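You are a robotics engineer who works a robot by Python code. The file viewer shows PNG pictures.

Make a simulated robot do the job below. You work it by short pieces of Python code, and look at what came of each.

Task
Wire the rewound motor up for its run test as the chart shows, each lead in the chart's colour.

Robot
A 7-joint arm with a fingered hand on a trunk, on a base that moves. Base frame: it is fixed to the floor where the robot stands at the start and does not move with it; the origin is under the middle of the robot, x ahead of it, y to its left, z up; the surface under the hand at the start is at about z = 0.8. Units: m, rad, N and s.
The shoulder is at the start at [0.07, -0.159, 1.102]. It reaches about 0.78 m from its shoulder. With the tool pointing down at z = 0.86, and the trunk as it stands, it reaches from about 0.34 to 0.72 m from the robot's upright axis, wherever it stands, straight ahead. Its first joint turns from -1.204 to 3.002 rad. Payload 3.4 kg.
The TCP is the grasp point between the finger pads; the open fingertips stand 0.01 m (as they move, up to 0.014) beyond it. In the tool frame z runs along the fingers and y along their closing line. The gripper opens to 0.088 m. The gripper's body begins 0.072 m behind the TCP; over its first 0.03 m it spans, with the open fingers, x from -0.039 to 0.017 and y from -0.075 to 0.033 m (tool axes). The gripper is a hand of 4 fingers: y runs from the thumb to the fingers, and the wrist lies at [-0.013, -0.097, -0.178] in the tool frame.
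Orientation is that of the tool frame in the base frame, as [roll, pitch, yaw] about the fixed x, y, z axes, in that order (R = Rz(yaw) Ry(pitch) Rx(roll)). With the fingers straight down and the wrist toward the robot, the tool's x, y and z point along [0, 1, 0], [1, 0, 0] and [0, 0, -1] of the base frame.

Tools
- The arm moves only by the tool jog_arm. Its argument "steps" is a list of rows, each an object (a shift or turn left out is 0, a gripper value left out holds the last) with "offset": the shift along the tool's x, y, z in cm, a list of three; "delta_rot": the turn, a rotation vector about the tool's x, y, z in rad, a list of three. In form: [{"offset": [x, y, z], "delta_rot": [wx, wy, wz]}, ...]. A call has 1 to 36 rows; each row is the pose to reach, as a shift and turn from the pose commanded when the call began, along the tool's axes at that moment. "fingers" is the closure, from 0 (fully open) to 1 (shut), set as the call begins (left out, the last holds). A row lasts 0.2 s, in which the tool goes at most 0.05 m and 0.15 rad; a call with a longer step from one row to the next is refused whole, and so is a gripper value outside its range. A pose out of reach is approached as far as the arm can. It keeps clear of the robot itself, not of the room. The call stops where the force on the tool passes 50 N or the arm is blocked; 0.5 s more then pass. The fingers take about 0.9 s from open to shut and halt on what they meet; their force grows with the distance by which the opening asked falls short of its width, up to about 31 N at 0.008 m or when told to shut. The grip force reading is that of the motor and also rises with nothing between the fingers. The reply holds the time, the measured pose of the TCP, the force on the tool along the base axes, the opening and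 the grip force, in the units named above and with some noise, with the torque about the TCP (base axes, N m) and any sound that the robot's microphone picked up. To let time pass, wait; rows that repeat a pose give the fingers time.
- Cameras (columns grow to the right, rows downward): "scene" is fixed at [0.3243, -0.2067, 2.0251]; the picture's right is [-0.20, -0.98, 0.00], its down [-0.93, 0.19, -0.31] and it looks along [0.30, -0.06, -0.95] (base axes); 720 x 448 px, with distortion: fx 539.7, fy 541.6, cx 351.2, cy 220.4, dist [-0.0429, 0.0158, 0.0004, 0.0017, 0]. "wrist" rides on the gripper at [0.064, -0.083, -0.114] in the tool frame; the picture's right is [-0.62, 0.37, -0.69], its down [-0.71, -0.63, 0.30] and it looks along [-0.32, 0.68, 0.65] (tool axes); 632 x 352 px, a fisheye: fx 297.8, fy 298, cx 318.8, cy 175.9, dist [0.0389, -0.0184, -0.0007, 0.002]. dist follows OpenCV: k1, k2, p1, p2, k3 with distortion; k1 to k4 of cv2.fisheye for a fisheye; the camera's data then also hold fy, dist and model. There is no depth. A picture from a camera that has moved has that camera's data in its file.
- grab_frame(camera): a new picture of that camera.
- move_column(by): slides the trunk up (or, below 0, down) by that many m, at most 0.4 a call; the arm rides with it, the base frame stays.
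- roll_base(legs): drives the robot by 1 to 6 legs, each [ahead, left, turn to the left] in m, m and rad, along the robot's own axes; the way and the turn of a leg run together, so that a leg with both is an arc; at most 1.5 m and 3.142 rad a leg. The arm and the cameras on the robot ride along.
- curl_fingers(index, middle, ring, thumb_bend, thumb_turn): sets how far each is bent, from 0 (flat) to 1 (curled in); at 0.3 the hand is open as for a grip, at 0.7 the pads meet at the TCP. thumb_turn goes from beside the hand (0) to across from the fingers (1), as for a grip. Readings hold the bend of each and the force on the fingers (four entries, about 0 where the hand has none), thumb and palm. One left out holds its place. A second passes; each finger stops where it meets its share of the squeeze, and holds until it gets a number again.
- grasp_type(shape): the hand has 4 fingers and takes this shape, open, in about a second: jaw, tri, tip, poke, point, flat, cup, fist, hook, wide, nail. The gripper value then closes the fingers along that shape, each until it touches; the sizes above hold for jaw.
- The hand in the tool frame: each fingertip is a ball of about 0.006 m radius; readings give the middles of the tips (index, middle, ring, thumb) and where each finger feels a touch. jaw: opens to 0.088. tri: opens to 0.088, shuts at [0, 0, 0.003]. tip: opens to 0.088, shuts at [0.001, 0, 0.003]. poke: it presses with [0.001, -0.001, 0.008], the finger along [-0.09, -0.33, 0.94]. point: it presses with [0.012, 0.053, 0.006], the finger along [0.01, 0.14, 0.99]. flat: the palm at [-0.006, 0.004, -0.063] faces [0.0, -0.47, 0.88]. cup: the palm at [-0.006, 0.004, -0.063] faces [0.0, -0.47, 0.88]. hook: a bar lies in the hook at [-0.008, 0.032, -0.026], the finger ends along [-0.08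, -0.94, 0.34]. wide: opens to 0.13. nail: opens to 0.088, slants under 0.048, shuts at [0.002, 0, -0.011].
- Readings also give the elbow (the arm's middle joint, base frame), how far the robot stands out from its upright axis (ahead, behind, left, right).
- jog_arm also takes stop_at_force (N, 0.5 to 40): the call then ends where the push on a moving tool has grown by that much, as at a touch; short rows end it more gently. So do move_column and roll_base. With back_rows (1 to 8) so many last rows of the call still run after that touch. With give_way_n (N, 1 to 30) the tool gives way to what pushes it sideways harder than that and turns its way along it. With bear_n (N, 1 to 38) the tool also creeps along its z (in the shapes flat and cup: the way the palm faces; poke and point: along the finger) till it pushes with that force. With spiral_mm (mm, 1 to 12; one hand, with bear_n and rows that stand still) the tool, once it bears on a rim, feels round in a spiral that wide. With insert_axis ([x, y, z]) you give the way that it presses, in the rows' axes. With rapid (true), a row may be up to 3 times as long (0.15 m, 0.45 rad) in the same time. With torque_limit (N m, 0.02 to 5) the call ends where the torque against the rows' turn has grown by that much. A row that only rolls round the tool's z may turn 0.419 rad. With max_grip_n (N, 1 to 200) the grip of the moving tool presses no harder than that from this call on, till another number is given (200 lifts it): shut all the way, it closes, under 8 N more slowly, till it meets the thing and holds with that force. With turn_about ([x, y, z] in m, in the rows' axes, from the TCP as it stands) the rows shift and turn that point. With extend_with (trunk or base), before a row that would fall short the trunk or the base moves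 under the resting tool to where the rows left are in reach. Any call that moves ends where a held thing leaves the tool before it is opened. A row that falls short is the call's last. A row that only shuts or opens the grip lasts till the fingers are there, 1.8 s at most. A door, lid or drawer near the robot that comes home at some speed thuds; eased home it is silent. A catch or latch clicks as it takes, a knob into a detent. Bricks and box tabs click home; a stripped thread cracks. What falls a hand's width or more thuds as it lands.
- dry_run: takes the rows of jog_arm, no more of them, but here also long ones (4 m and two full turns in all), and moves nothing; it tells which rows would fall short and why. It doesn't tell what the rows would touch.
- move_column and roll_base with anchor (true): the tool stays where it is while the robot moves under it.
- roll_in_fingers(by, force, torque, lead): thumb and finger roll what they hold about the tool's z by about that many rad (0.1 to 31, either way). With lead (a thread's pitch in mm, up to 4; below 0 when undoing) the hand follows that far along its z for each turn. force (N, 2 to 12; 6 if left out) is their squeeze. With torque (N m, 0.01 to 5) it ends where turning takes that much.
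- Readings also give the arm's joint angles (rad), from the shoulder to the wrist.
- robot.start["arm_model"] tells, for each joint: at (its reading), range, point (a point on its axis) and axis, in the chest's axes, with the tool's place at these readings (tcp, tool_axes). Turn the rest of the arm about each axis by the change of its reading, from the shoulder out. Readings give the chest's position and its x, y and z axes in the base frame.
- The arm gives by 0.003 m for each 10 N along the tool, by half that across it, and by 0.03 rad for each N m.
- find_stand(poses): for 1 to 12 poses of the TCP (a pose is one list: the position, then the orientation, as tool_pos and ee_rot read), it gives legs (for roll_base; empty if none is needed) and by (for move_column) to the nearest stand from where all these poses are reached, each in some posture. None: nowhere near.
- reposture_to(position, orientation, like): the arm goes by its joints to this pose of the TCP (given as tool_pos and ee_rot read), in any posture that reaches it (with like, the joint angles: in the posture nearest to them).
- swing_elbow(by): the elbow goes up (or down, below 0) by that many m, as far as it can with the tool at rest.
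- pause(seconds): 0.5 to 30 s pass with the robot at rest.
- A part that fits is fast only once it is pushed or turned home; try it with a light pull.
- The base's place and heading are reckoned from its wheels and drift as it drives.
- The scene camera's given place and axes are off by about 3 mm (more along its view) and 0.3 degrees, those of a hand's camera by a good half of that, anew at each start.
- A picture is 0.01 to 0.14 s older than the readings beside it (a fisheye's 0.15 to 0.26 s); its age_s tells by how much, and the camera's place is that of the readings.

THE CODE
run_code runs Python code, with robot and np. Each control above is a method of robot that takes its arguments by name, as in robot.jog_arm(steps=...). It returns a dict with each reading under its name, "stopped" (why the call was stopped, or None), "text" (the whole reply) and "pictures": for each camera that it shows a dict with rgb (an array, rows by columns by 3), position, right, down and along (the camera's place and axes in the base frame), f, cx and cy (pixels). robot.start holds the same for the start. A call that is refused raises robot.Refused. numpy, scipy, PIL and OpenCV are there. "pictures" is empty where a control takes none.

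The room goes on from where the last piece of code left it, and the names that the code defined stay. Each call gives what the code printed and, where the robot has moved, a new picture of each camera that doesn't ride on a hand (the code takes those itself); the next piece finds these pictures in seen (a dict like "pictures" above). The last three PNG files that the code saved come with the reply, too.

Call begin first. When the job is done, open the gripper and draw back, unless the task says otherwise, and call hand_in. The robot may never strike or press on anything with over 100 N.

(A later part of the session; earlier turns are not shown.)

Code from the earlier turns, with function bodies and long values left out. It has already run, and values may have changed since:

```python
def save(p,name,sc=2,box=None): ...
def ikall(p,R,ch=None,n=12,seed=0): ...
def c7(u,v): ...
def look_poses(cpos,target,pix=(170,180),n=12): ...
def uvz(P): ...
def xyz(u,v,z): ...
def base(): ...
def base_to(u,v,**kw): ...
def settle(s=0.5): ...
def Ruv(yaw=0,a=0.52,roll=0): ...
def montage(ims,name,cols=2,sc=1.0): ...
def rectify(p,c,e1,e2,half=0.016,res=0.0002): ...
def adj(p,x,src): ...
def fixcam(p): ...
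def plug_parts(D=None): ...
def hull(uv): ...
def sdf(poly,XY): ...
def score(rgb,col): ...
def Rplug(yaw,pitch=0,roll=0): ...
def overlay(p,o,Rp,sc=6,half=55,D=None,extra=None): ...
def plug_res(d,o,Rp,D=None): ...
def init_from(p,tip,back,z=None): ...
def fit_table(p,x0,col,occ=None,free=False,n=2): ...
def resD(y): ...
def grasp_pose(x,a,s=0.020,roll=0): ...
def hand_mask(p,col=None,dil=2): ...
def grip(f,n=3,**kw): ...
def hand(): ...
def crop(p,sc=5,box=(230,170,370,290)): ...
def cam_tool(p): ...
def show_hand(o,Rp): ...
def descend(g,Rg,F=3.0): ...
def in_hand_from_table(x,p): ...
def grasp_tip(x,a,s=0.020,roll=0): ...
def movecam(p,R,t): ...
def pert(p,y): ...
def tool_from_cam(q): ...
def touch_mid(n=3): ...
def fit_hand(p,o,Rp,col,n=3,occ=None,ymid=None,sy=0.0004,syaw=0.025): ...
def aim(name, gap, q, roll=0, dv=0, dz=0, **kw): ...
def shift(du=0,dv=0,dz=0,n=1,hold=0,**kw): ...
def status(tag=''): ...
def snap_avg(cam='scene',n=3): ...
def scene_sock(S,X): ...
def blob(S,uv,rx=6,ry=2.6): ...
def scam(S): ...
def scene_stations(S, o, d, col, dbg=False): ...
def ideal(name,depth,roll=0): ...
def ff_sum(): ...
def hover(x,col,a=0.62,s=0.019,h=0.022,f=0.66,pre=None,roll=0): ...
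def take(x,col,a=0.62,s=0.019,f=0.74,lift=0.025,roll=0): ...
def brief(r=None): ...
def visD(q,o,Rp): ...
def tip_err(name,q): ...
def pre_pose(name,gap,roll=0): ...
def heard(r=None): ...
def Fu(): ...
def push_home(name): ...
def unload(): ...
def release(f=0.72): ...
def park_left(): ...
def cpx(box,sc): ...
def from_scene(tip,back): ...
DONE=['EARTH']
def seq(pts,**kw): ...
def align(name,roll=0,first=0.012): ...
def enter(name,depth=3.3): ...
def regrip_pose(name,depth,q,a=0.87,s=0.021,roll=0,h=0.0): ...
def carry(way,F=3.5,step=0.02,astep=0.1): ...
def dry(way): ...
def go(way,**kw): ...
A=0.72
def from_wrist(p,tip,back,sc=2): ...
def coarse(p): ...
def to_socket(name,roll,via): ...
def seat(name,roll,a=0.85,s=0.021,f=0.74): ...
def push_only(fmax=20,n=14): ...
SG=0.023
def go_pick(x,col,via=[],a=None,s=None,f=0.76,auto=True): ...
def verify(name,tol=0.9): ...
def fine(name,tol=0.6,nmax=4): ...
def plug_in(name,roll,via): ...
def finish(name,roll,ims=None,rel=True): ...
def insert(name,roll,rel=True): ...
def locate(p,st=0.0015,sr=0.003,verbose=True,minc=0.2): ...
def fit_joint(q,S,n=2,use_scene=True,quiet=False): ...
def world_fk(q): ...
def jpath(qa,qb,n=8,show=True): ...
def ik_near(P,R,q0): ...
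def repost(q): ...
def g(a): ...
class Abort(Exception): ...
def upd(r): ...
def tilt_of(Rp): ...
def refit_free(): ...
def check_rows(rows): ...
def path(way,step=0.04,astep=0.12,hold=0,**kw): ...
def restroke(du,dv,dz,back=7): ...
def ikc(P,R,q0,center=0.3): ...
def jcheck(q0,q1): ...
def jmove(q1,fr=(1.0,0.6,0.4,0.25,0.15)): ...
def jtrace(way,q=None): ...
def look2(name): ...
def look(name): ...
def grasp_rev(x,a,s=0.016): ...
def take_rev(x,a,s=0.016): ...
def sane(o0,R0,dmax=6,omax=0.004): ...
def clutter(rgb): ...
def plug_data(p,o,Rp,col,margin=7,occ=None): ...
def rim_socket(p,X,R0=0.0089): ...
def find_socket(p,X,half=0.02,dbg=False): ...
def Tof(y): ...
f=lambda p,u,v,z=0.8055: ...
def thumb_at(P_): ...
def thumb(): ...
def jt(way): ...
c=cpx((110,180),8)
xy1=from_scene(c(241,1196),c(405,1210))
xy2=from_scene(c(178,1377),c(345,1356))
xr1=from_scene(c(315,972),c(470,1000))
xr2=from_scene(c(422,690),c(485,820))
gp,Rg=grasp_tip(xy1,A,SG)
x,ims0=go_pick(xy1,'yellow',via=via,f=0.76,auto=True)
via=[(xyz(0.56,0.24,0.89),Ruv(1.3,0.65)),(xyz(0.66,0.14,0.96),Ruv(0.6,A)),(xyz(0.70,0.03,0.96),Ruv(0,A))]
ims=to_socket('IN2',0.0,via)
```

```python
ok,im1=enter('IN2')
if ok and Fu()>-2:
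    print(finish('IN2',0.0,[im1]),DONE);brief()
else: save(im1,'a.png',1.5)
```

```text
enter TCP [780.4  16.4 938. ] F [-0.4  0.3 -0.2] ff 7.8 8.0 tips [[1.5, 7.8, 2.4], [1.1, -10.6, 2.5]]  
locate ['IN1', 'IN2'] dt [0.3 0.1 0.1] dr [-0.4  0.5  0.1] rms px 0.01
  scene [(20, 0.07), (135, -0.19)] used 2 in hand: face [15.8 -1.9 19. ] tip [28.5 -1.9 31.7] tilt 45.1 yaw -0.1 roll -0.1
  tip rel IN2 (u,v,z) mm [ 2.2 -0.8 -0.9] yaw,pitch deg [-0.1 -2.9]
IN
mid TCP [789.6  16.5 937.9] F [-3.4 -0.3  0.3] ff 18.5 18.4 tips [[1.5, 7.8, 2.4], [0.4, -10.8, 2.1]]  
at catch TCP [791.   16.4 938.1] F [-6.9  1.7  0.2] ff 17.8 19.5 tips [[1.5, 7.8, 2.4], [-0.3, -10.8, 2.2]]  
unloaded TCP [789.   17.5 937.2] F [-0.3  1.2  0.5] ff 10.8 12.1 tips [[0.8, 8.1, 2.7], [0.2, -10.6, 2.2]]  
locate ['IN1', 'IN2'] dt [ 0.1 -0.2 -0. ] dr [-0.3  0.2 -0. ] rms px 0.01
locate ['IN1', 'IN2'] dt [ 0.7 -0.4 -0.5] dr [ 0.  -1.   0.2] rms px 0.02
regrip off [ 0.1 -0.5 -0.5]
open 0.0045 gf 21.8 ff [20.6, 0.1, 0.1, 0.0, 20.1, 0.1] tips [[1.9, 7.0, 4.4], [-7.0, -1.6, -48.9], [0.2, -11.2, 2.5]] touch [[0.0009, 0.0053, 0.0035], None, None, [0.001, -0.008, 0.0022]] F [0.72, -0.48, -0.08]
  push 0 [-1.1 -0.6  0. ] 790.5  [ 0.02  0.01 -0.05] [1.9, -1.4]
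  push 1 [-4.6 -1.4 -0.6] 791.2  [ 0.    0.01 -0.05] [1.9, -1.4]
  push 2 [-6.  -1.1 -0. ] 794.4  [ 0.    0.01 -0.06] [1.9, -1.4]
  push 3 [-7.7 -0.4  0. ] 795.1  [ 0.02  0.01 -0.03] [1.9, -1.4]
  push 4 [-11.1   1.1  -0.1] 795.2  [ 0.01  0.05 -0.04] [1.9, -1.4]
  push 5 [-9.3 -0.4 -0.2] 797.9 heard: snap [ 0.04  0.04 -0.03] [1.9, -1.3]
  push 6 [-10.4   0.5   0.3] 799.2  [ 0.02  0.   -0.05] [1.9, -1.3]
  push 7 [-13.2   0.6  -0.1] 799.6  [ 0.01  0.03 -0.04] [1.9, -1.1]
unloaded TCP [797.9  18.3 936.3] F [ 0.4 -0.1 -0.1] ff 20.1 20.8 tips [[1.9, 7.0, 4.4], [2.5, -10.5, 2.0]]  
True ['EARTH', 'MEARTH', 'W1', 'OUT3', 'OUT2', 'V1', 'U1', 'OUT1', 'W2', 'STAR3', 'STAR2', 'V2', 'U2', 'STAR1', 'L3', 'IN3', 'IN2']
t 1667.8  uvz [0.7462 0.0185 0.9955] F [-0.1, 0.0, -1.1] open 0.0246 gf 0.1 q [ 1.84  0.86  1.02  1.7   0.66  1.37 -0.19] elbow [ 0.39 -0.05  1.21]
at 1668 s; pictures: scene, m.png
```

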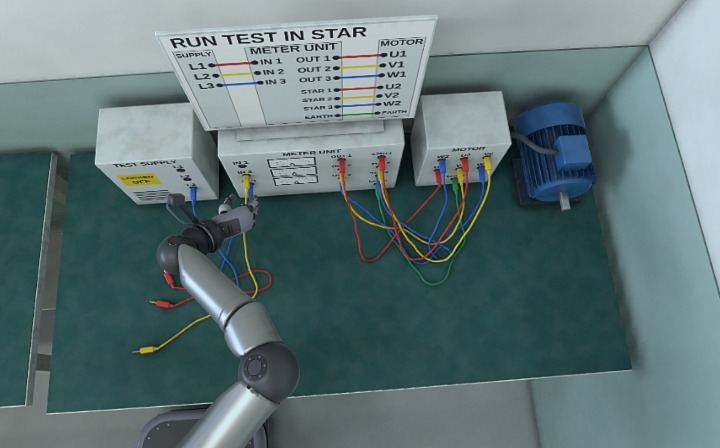

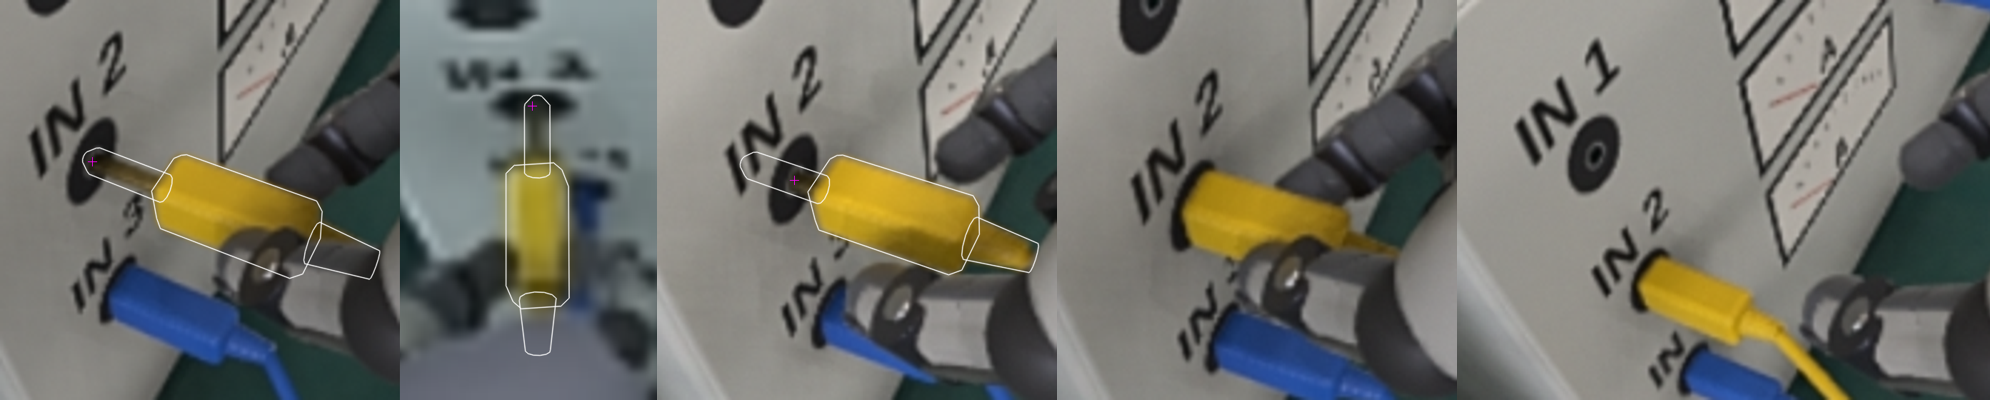

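```python
via=[(xyz(0.69,0.03,1.03),Ruv(0.2,0.6)),(xyz(0.64,0.14,1.0),Ruv(0.8,0.55)),(xyz(0.56,0.24,0.92),Ruv(1.4,0.55))]
gp,Rg=grasp_tip(xy2,A,SG);print(dry(via+[(gp+[0,0,0.09],Rg),(gp,Rg)]),jt(via+[(gp+[0,0,0.09],Rg),(gp,Rg)]))
x,ims0=go_pick(xy2,'yellow',via=via,f=0.76,auto=True);brief()
if ims0:
    via=[(xyz(0.53,0.26,0.88),Ruv(1.4,0.65)),(xyz(0.64,0.20,0.95),Ruv(0.7,A)),(xyz(0.70,0.15,0.96),Ruv(0,A))]
    ims=to_socket('L2',0.0,via);montage(ims,'a.png');brief()
```

```text
every row is in reach ([1.23, 1.15, 1.0, 2.23, -0.39, 0.48, -0.64], 0.04, 0.0)
hover fit shift mm [-0.6 -2.1] deg 1.2 rms 0.113 pose err [ 1.  -1.8 -1.5]
t 1673.3  uvz [0.4767 0.2577 0.8299] F [-0.8, 0.2, 0.3] open 0.0318 gf 0.0 q [ 1.36  1.17  0.93  2.3  -0.28  0.49 -0.7 ] elbow [ 0.31 -0.1   1.12]
down 0 TCP-g [ 0.1 -0.8  0.4] ff [0.0, 0.1, 0.1, 0.0, 0.7, 0.0]
in hand: face [16.9 -1.3 20.1] tip [30.5 -1.4 32. ] tilt 41.1 yaw -0.2 roll 0.0
open 0.0064 gf 9.0 ff [8.8, 0.0, 0.0, 0.0, 8.8, 0.1] tips [[1.6, 8.8, 3.8], [-7.2, -2.4, -49.4], [0.2, -11.3, 1.9]] touch [[0.0011, 0.0069, 0.0038], None, None, [-0.0004, -0.0063, 0.0018]] F [-0.15, 0.16, 0.18]
open 0.0064 gf 8.7 ff [8.8, 0.0, 0.0, 0.0, 8.8, 0.0] tips [[1.6, 8.8, 3.8], [-7.2, -2.4, -49.4], [0.2, -11.3, 1.9]] touch [[0.0012, 0.0065, 0.0046], None, None, [0.0001, -0.0057, 0.0021]] F [-0.08, 0.09, 0.15]
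in hand: face [16.7  0.4 21.2] tip [30.   0.4 33.3] tilt 42.1 yaw 0.2 roll 0.3
t 1681.5  uvz [0.475  0.2576 0.8347] F [-0.6, 0.3, 1.2] open 0.0064 gf 8.7 q [ 1.39  1.18  0.9   2.3  -0.28  0.46 -0.7 ] elbow [ 0.31 -0.1   1.12]
 TCP [728.2 150.2 949.2] F [-0.8 -0.6  0. ] ff 9.1 9.0 tips [[1.8, 7.8, 4.9], [0.2, -11.3, 1.9]]  
in hand: face [16.6 -0.6 23.3] tip [29.2 -1.2 36. ] tilt 45.2 yaw -1.8 roll 0.3
t 1688.8  uvz [0.746  0.1513 0.9398] F [0.1, 0.5, -0.5] open 0.0066 gf 9.2 q [ 1.55  0.52  1.27  1.55  0.65  1.64 -0.11] elbow [0.44 0.03 1.15]
locate ['L1', 'L2', 'IN1'] dt [-0.6 -1.3 -0.1] dr [0.9 1.4 0.8] rms px 0.03
  scene [(35, -0.65), (140, -0.72)] used 1 in hand: face [18.1 -2.1 20. ] tip [31.4 -2.7 32.1] tilt 42.4 yaw -2.0 roll 0.2
  tip rel L2 (u,v,z) mm [-30.6   2.3   4.1] yaw,pitch deg [0.4 2.9]
locate ['L1', 'L2', 'IN1'] dt [ 0.2 -1.7 -0.1] dr [ 1.6  1.2 -0.2] rms px 0.03
  scene [(34, -0.14), (174, -0.49)] used 1 in hand: face [18.2 -2.1 20.1] tip [31.1 -2.5 32.5] tilt 43.8 yaw -1.3 roll 0.5
  tip rel L2 (u,v,z) mm [-11.3  -0.6   0.2] yaw,pitch deg [-0.9 -1.4]
locate ['L1', 'L2', 'IN1'] dt [-0.7 -0.8  0.5] dr [1.4 0.9 0.4] rms px 0.03
  scene [(27, 0.1), (169, -0.2)] used 2 in hand: face [18.5 -0.4 18.3] tip [31.6  1.3 30.5] tilt 42.7 yaw 5.3 roll 0.0
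fit jumped: 6.7 deg, 2.4 mm
locate ['L1', 'L2', 'IN1'] dt [-0.8 -0.8  0.5] dr [1.6 0.7 0.4] rms px 0.02
  scene [(26, 0.07), (169, -0.15)] used 2 in hand: face [17.7 -1.8 18.3] tip [31.  -1.1 30.5] tilt 42.6 yaw 2.3 roll -0.2
  tip rel L2 (u,v,z) mm [-4.7 -0.9  0.2] yaw,pitch deg [-4.5 -0.3]
locate ['L1', 'L2', 'IN1'] dt [-0.3 -1.  -0.3] dr [ 1.6 -0.8  0.5] rms px 0.02
  scene [(21, 0.09), (171, -0.24)] used 2 in hand: face [17.4 -2.1 18.8] tip [30.5 -1.6 31.2] tilt 43.3 yaw 1.5 roll -0.3
  tip rel L2 (u,v,z) mm [-2.6 -0.9 -0.7] yaw,pitch deg [-3.6 -0.8]
locate ['L1', 'L2', 'IN1'] dt [ 0.3 -0.3  0.4] dr [ 1.5 -0.2  0. ] rms px 0.02
  scene [(22, 0.07), (169, -0.18)] used 2 in hand: face [17.3 -1.6 18.7] tip [30.2 -0.8 31.3] tilt 44.4 yaw 2.5 roll -0.1
  tip rel L2 (u,v,z) mm [-3.5 -1.7 -0.6] yaw,pitch deg [-4.7 -2. ]
locate ['L1', 'L2', 'IN1'] dt [-0.2 -1.2 -0.4] dr [0.9 0.6 0.1] rms px 0.01
  scene [(22, 0.04), (167, -0.21)] used 2 in hand: face [17.6 -1.6 18.8] tip [30.9 -1.2 30.9] tilt 42.2 yaw 1.2 roll -0.3
  tip rel L2 (u,v,z) mm [-2.  -0.2  0.6] yaw,pitch deg [-3.4  0.3]
t 1699.9  uvz [0.7757 0.149  0.9384] F [0.0, 0.7, 0.0] open 0.006 gf 8.8 q [ 1.56  0.43  1.27  1.35  0.71  1.56 -0.22] elbow [0.45 0.05 1.15]
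at 1700 s; pictures: scene, f.png, a.png
```

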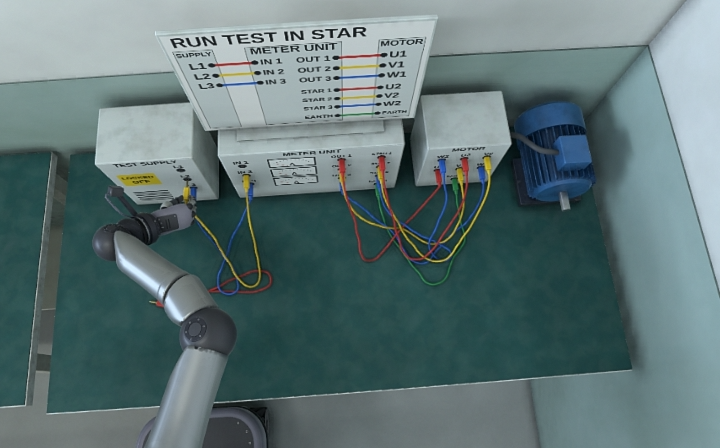

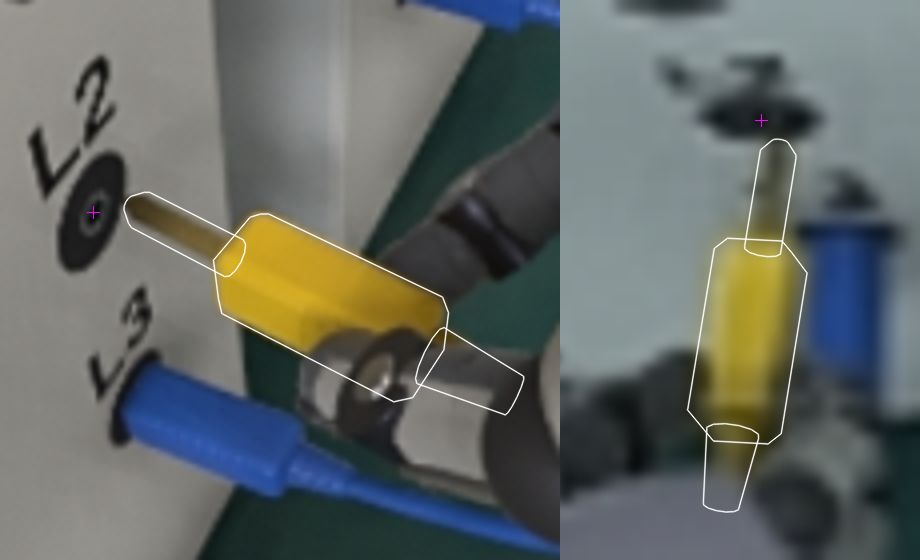

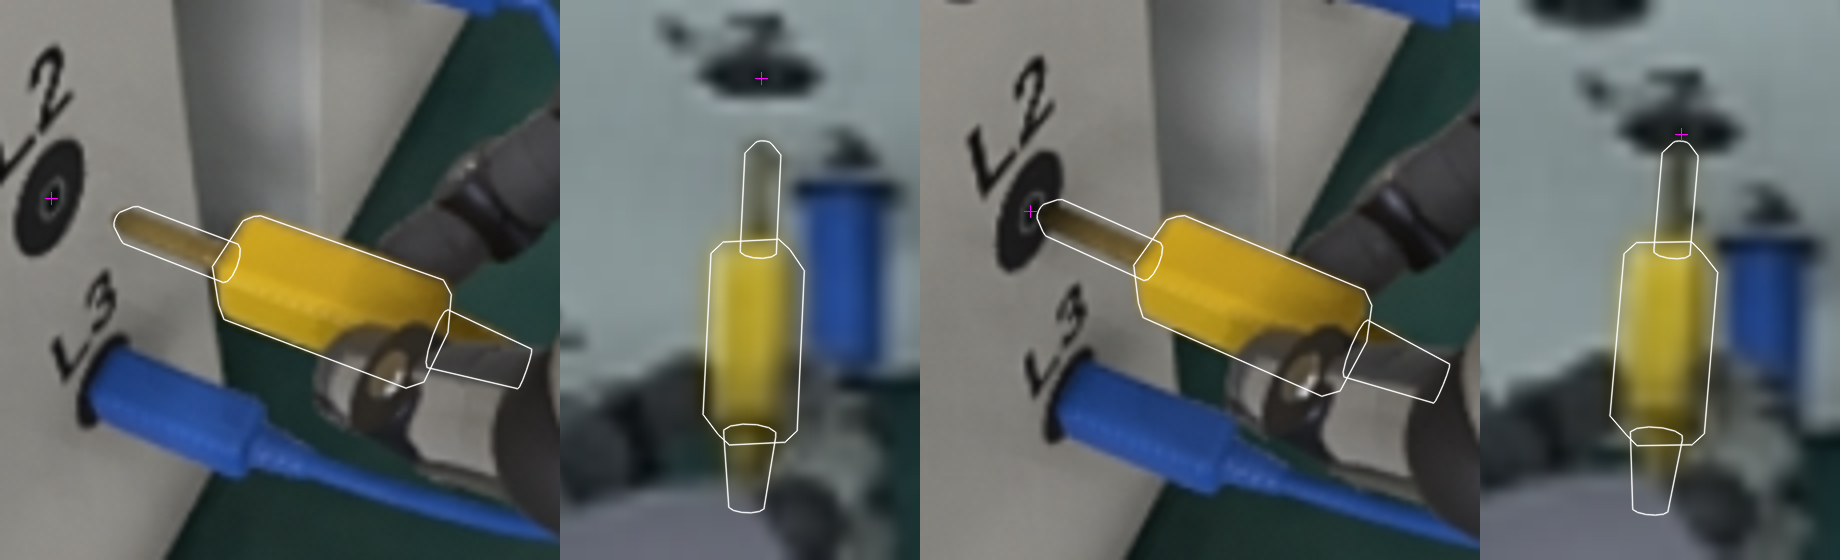

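```python
ok,im1=enter('L2')
if ok and Fu()>-2:
    print(finish('L2',0.0,[im1]),DONE);brief()
else: save(im1,'a.png',1.5)
```

```text
enter TCP [780.5 150.  937.8] F [ 0.1  0.  -0.4] ff 9.4 9.5 tips [[1.1, 8.5, 2.8], [1.3, -11.3, 1.2]]  
locate ['L1', 'L2', 'IN1'] dt [-0.2 -1.   0.4] dr [0.7 0.5 0.3] rms px 0.02
  scene [(18, 0.06), (156, -0.17)] used 2 in hand: face [17.6 -1.6 18.8] tip [31.2 -1.4 30.5] tilt 40.9 yaw 0.6 roll -0.4
  tip rel L2 (u,v,z) mm [3.4 0.5 0.5] yaw,pitch deg [-2.8  1.5]
IN
mid TCP [788.4 146.7 939. ] F [-3.6 -0.4 -0.1] ff 20.0 19.9 tips [[1.1, 8.5, 2.8], [-1.5, -9.6, 2.1]]  
at catch TCP [792.  147.9 939. ] F [-7.3 -0.4 -0.1] ff 19.2 19.0 tips [[1.0, 8.0, 4.0], [0.2, -9.9, 2.7]]  
unloaded TCP [790.1 148.3 938.2] F [ 0.1  1.  -0.3] ff 11.8 12.4 tips [[1.0, 8.0, 4.0], [0.7, -11.1, 2.8]]  
locate ['L1', 'L2', 'IN1'] dt [-0.4 -1.  -0.4] dr [ 0.3 -0.3  1.2] rms px 0.02
locate ['L1', 'L2', 'IN1'] dt [-1.  -1.1  0.5] dr [2.4 1.6 1.3] rms px 0.04
regrip off [ 0.9 -0.1  1.1]
open 0.0077 gf 22.1 ff [19.7, 0.0, 0.0, 0.0, 20.1, 0.0] tips [[1.1, 8.3, 2.6], [-7.1, -2.5, -48.6], [1.0, -10.2, 1.2]] touch [[0.0005, 0.0065, 0.0032], None, None, [0.0012, -0.0061, 0.0015]] F [-0.35, 0.29, 0.16]
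  push 0 [-2.9  1.1 -0.5] 790.9  [-0.01 -0.01  0.  ] [1.1, -0.5]
  push 1 [-5.3  1.  -0.5] 791.4  [ 0.   -0.01 -0.03] [1.1, -0.5]
  push 2 [-8.6 -0.1 -0.1] 791.7  [ 0.    0.04 -0.02] [1.1, -0.2]
  push 3 [-10.6  -0.8   0.3] 791.6  [ 0.    0.   -0.07] [0.3, -0.2]
  push 4 [-8.6 -0.2 -0.3] 795.6 heard: snap [ 0.03  0.01 -0.04] [1.1, 0.1]
  push 5 [-11.1  -0.6  -0.5] 796.4  [ 0.    0.02 -0.05] [1.1, -0.4]
  push 6 [-13.5   0.6   0.2] 796.8  [-0.01  0.03 -0.03] [1.1, -0.4]
unloaded TCP [793.7 149.9 936.2] F [-0.4  0.1 -0.2] ff 19.9 19.9 tips [[1.1, 7.9, 3.3], [2.4, -9.9, 1.6]]  
True ['EARTH', 'MEARTH', 'W1', 'OUT3', 'OUT2', 'V1', 'U1', 'OUT1', 'W2', 'STAR3', 'STAR2', 'V2', 'U2', 'STAR1', 'L3', 'IN3', 'IN2', 'L2']
t 1725.5  uvz [0.7439 0.1481 0.9964] F [-0.1, -0.4, -0.6] open 0.0254 gf 0.0 q [ 1.67  0.58  1.28  1.66  0.67  1.67 -0.14] elbow [0.44 0.01 1.17]
at 1725 s; pictures: scene, m.png
```

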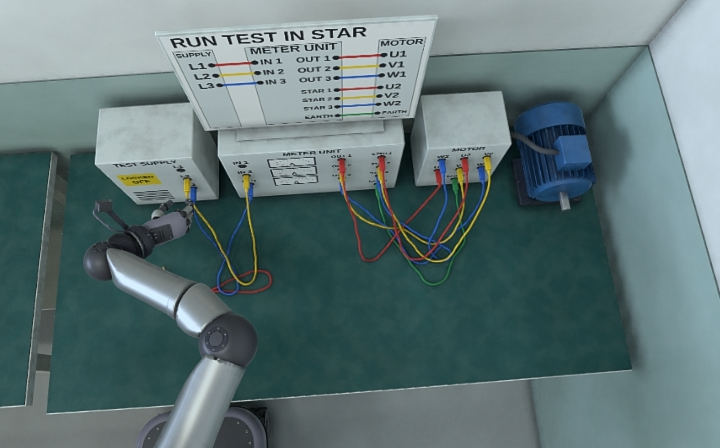

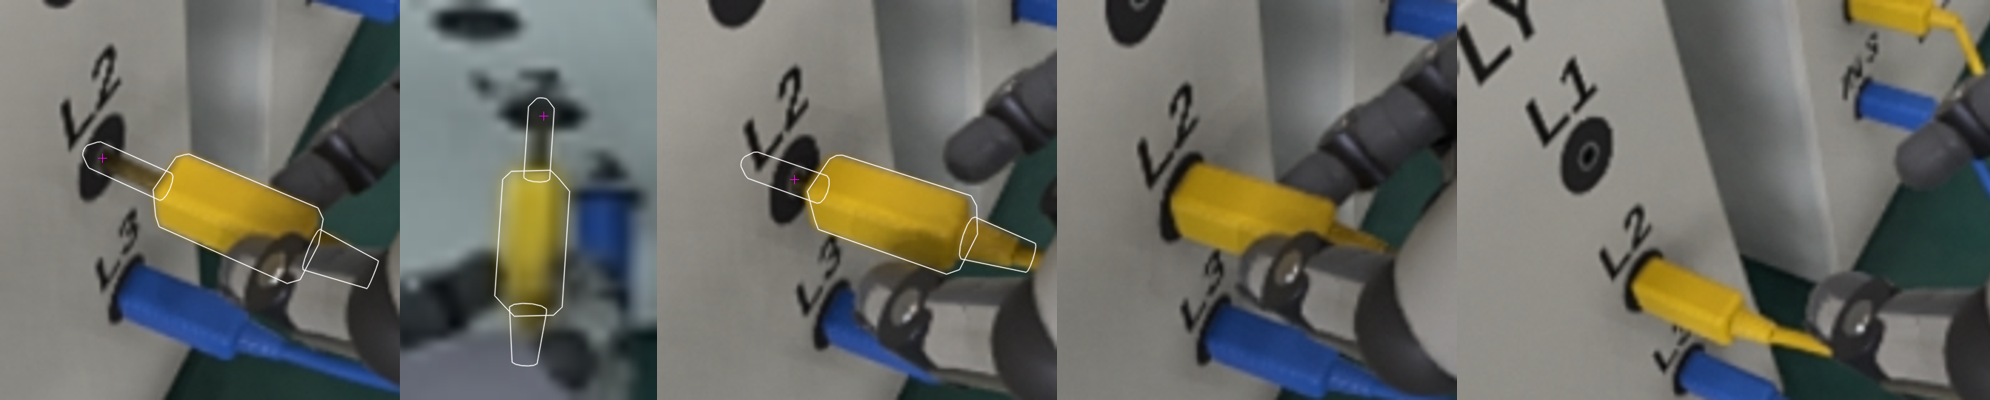

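```python
go([(xyz(0.68,0.12,1.06),Ruv(0.2,0.6)),(xyz(0.60,-0.10,1.0),Ruv(0.6,0.4))],step=0.03);brief()
S=snap_avg('scene',2);save(S,'s.png',9,(110,170,310,340))
```

```text
t 1729.3  uvz [ 0.5995 -0.101   0.9987] F [0.5, -0.1, 0.0] open 0.0254 gf 0.1 q [ 1.91  1.66  1.24  2.    0.96  1.12 -1.55] elbow [ 0.19 -0.14  1.15]
at 1729 s; pictures: scene, s.png
```

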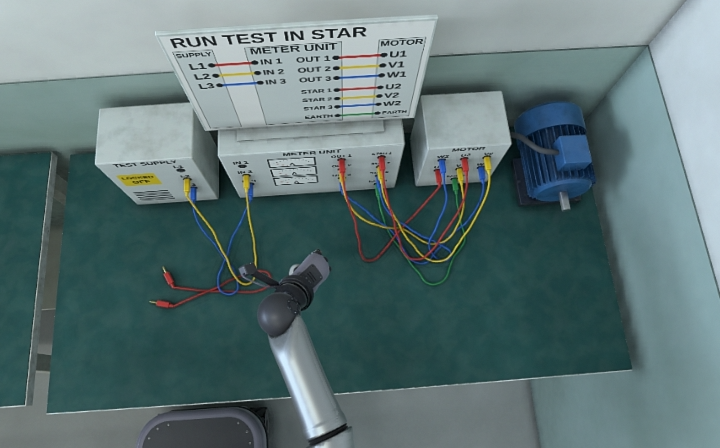

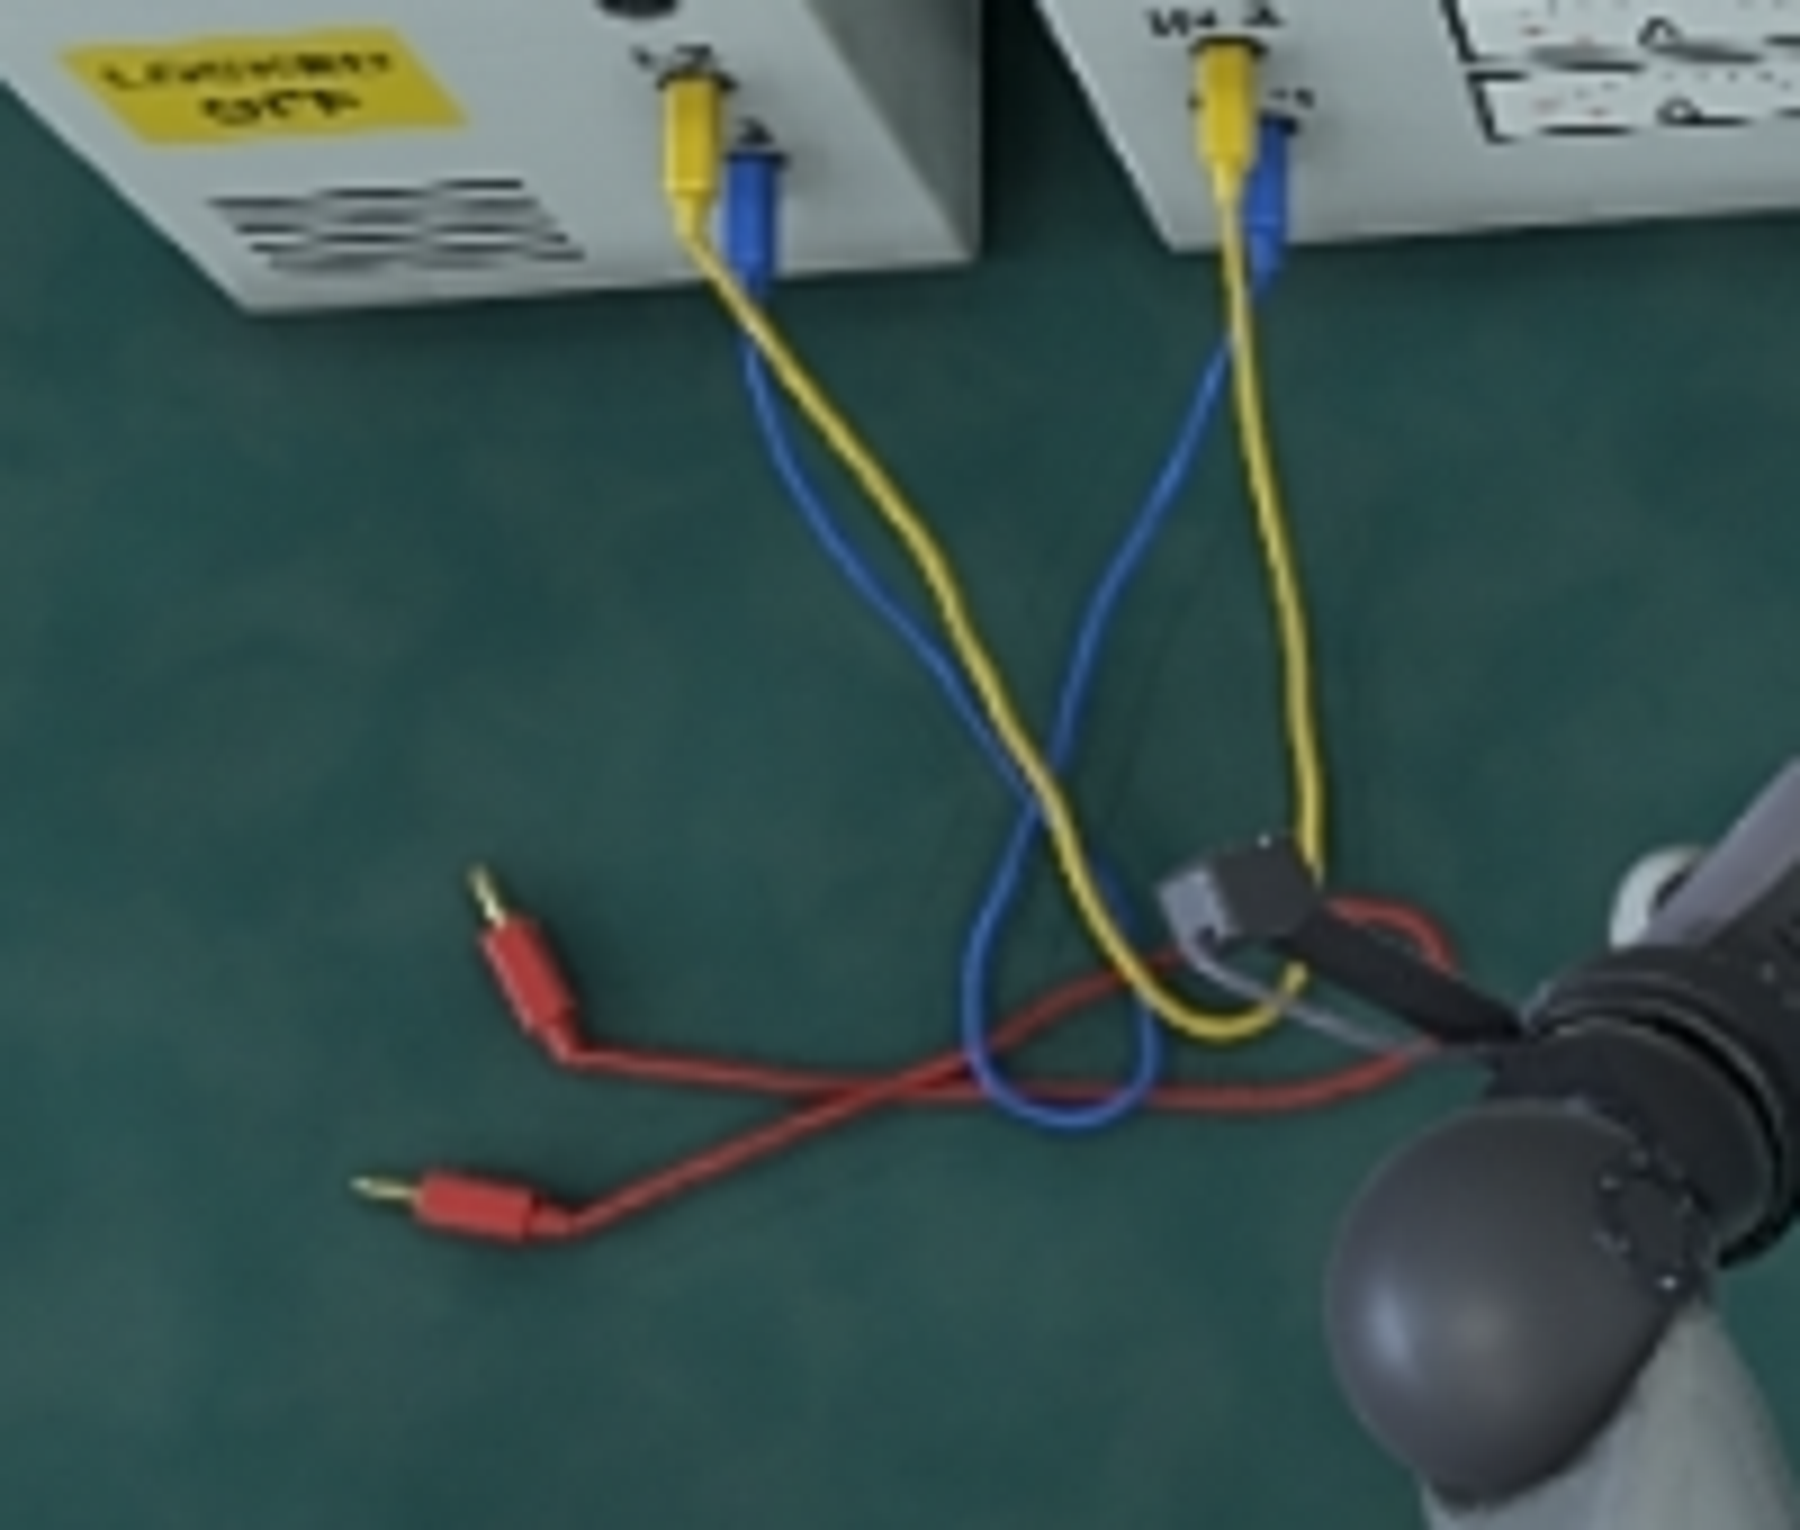

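```python
via=[(xyz(0.64,0.05,1.04),Ruv(0.7,0.5)),(xyz(0.62,0.22,0.96),Ruv(1.2,0.6))]
x,ims0=go_pick(xr1,'red',via=via,f=0.76,auto=True);brief()
if ims0: montage(ims0,'m.png')
for way in ([(xyz(0.53,0.32,0.845),Ruv(1.6,0.6)),(xyz(0.47,0.42,0.845),Ruv(1.8,0.6))],[(xyz(0.52,0.30,0.845),Ruv(1.5,0.6)),(xyz(0.45,0.38,0.845),Ruv(1.6,0.5))],[(xyz(0.54,0.34,0.845),Ruv(1.5,0.6)),(xyz(0.50,0.46,0.845),Ruv(1.6,0.6))]):
    print(dry(way)[:150],jt(way))
```

```text
hover fit shift mm [-0.3 -1.2] deg -1.1 rms 0.095 pose err [0.5 2.1 1.6]
t 1734.1  uvz [0.5736 0.2283 0.833 ] F [-0.2, 0.8, -0.5] open 0.0277 gf 0.1 q [ 1.31  1.11  1.15  2.14 -0.03  0.61 -0.7 ] elbow [ 0.33 -0.1   1.1 ]
down 1 TCP-g [-0.3 -2.1  0.9] ff [0.1, 0.1, 0.1, 0.0, 0.8, 0.0]
in hand: face [16.2 -0.2 19.9] tip [29.7 -0.1 31.8] tilt 41.5 yaw 0.2 roll 0.1
open 0.0055 gf 9.1 ff [9.4, 0.1, 0.1, 0.0, 10.2, 0.0] tips [[2.5, 8.4, 4.4], [-7.2, -1.1, -48.2], [-0.3, -11.1, 2.1]] touch [[0.003, 0.0052, 0.004], None, None, [0.0007, -0.0083, 0.0025]] F [0.03, 0.31, 0.75]
open 0.0043 gf 9.5 ff [9.8, 0.1, 0.1, 0.0, 9.7, 0.0] tips [[2.5, 8.4, 4.4], [-7.0, -2.3, -49.5], [3.7, -10.6, 3.3]] touch [[0.0033, 0.0046, 0.0038], None, None, [0.0038, -0.0075, 0.0032]] F [-0.37, -0.55, 0.03]
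in hand: face [20.5 -0.5 19.9] tip [34.6 -0.  31.1] tilt 38.6 yaw 1.3 roll -0.1
t 1742.6  uvz [0.5737 0.2243 0.8338] F [0.6, 0.0, 0.6] open 0.0043 gf 9.5 q [ 1.32  1.13  1.14  2.15 -0.03  0.61 -0.68] elbow [ 0.32 -0.1   1.1 ]
every row is in reach ([1.47, 0.51, 1.03, 2.22, 0.17, 0.85, -0.8], 0.27, 0.0)
every row is in reach ([1.45, 0.54, 1.01, 2.38, 0.17, 1.2, -0.73], 0.13, 0.0)
every row is in reach ([1.45, 0.31, 1.09, 2.08, 0.25, 1.05, -0.66], 0.31, 0.0)
at 1743 s; pictures: scene, m.png
```

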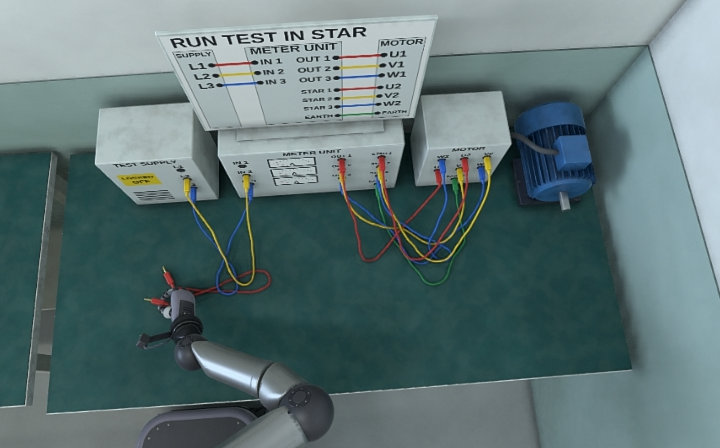

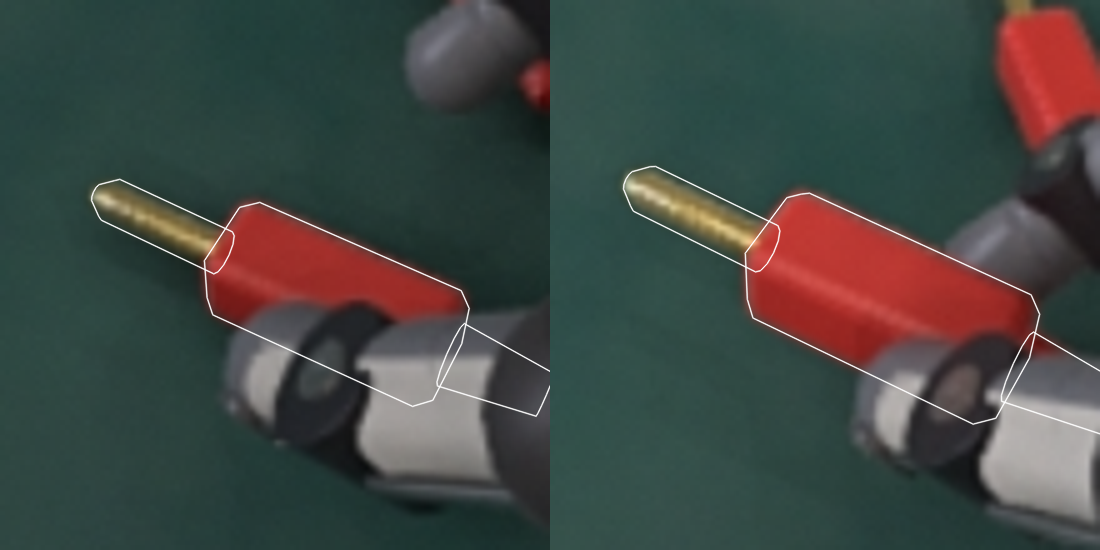

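```python
carry([(xyz(0.53,0.32,0.845),Ruv(1.6,0.6)),(xyz(0.47,0.42,0.845),Ruv(1.8,0.6))],F=2.5);brief();hand()
S=snap_avg('scene',2);save(S,'s.png',7,(50,170,310,400))
```

```text
TCP [470.1 419.5 845.6] F [ 0.1 -0.2  0.2] ff 9.5 9.6 tips [[2.5, 8.4, 4.4], [2.4, -10.6, 3.1]]  
t 1752.1  uvz [0.4701 0.4195 0.8456] F [0.1, -0.2, 0.2] open 0.0042 gf 9.3 q [ 1.39  0.55  1.12  2.23  0.2   0.87 -0.91] elbow [0.43 0.02 1.09]
open 0.0042 gf 9.3 ff [9.5, 0.0, 0.1, 0.0, 9.6, 0.0] tips [[2.5, 8.4, 4.4], [-7.0, -2.3, -49.5], [2.4, -10.6, 3.1]] touch [[0.0036, 0.005, 0.0044], None, None, [0.0028, -0.0073, 0.0025]] F [0.1, -0.2, 0.2]
at 1752 s; pictures: scene, s.png
```

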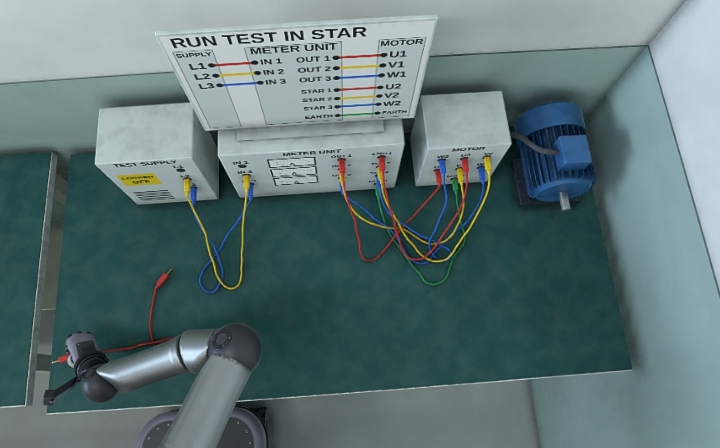

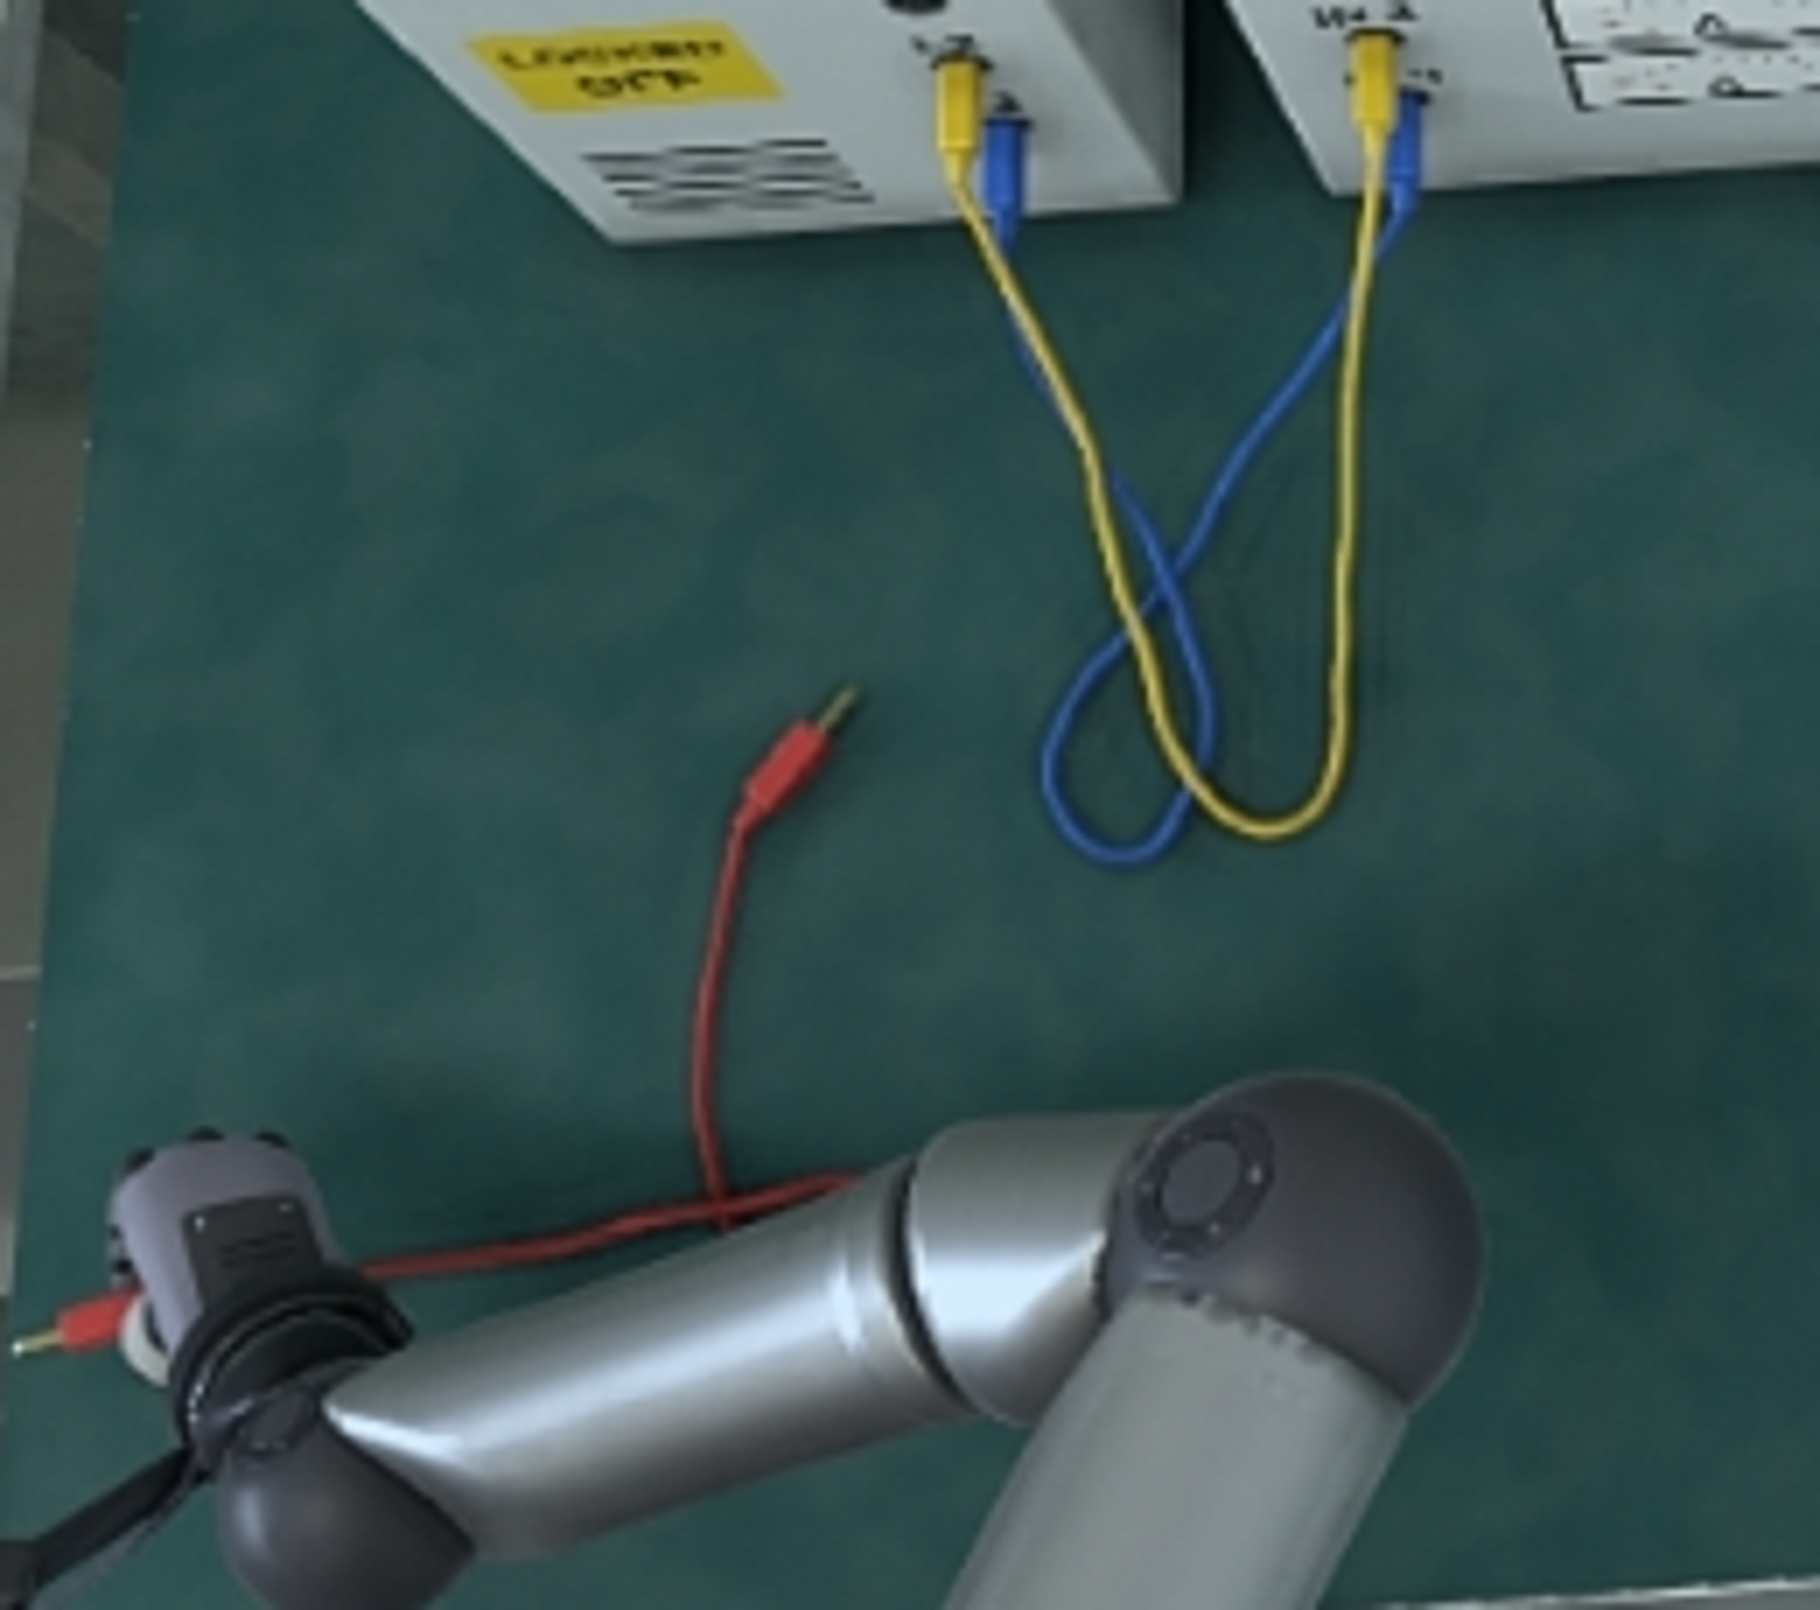

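```python
via=[(xyz(0.54,0.36,0.91),Ruv(1.4,0.55)),(xyz(0.62,0.22,0.98),Ruv(0.8,0.65)),(xyz(0.68,0.08,1.02),Ruv(0.2,0.68)),(xyz(0.70,0.02,1.01),Ruv(0,0.66))]
print(dry(via),jt(via))
ims=to_socket('IN1',0.0,via);montage(ims,'a.png');brief()
```

```text
every row is in reach ([2.19, 0.84, 0.75, 1.84, 0.99, 1.38, -0.3], 0.18, 0.0)
 TCP [726.4  19.8 999. ] F [ 0.   0.7 -0.4] ff 9.3 9.4 tips [[3.9, 6.2, 3.9], [4.0, -12.2, 2.4]]  
in hand: face [20.2 -0.7 20.8] tip [34.4 -0.4 31.9] tilt 38.1 yaw 0.9 roll 0.1
t 1760.5  uvz [0.7461 0.0196 0.9874] F [0.7, -0.3, 0.2] open 0.0041 gf 8.7 q [ 1.68  0.88  1.34  1.62  0.74  1.49 -0.54] elbow [ 0.39 -0.05  1.16]
locate ['IN1'] dt [-0.1 -0.  -0. ] dr [-0.  0. -0.] rms px 0.0
  scene [(108, 4.84), (108, -0.28)] used 1 in hand: face [20.6 -1.6 19.6] tip [34.9 -1.4 30.6] tilt 37.8 yaw 0.5 roll -0.2
  tip rel IN1 (u,v,z) mm [-28.8   2.5   0.2] yaw,pitch deg [0.8 0.2]
locate ['IN1'] dt [ 0.1 -0.3  0.3] dr [-0.3 -0.1 -0. ] rms px 0.0
  scene [(38, 3.72), (105, -0.12)] used 1 in hand: face [20.5 -1.3 19.8] tip [34.4 -0.9 31.2] tilt 39.1 yaw 1.3 roll -0.4
  tip rel IN1 (u,v,z) mm [-12.1   0.3  -0.3] yaw,pitch deg [-0.8 -1.2]
locate ['IN1'] dt [ 0.2  0.2 -0.1] dr [ 0.1 -0.1  0.1] rms px 0.0
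  scene [(21, -0.05), (104, 0.05)] used 2 in hand: face [20.2 -1.  20.3] tip [34.  -0.5 31.8] tilt 40.0 yaw 1.9 roll -0.4
  tip rel IN1 (u,v,z) mm [-3.3 -0.8 -1.1] yaw,pitch deg [-1.4 -2. ]
locate ['IN1'] dt [0.6 0.1 0.2] dr [-0.  -0.3  0.2] rms px 0.0
  scene [(20, 0.03), (103, -0.12)] used 2 in hand: face [20.8 -1.7 19.2] tip [35.  -1.4 30.3] tilt 38.2 yaw 1.1 roll -0.6
  tip rel IN1 (u,v,z) mm [-2.3 -0.5  0.3] yaw,pitch deg [-0.6 -0.2]
t 1766.8  uvz [0.7727 0.017  0.9876] F [-0.3, -0.1, -0.6] open 0.0041 gf 9.6 q [ 1.68  0.8   1.34  1.46  0.76  1.44 -0.57] elbow [ 0.4  -0.03  1.16]
at 1767 s; pictures: scene, f.png, a.png
```

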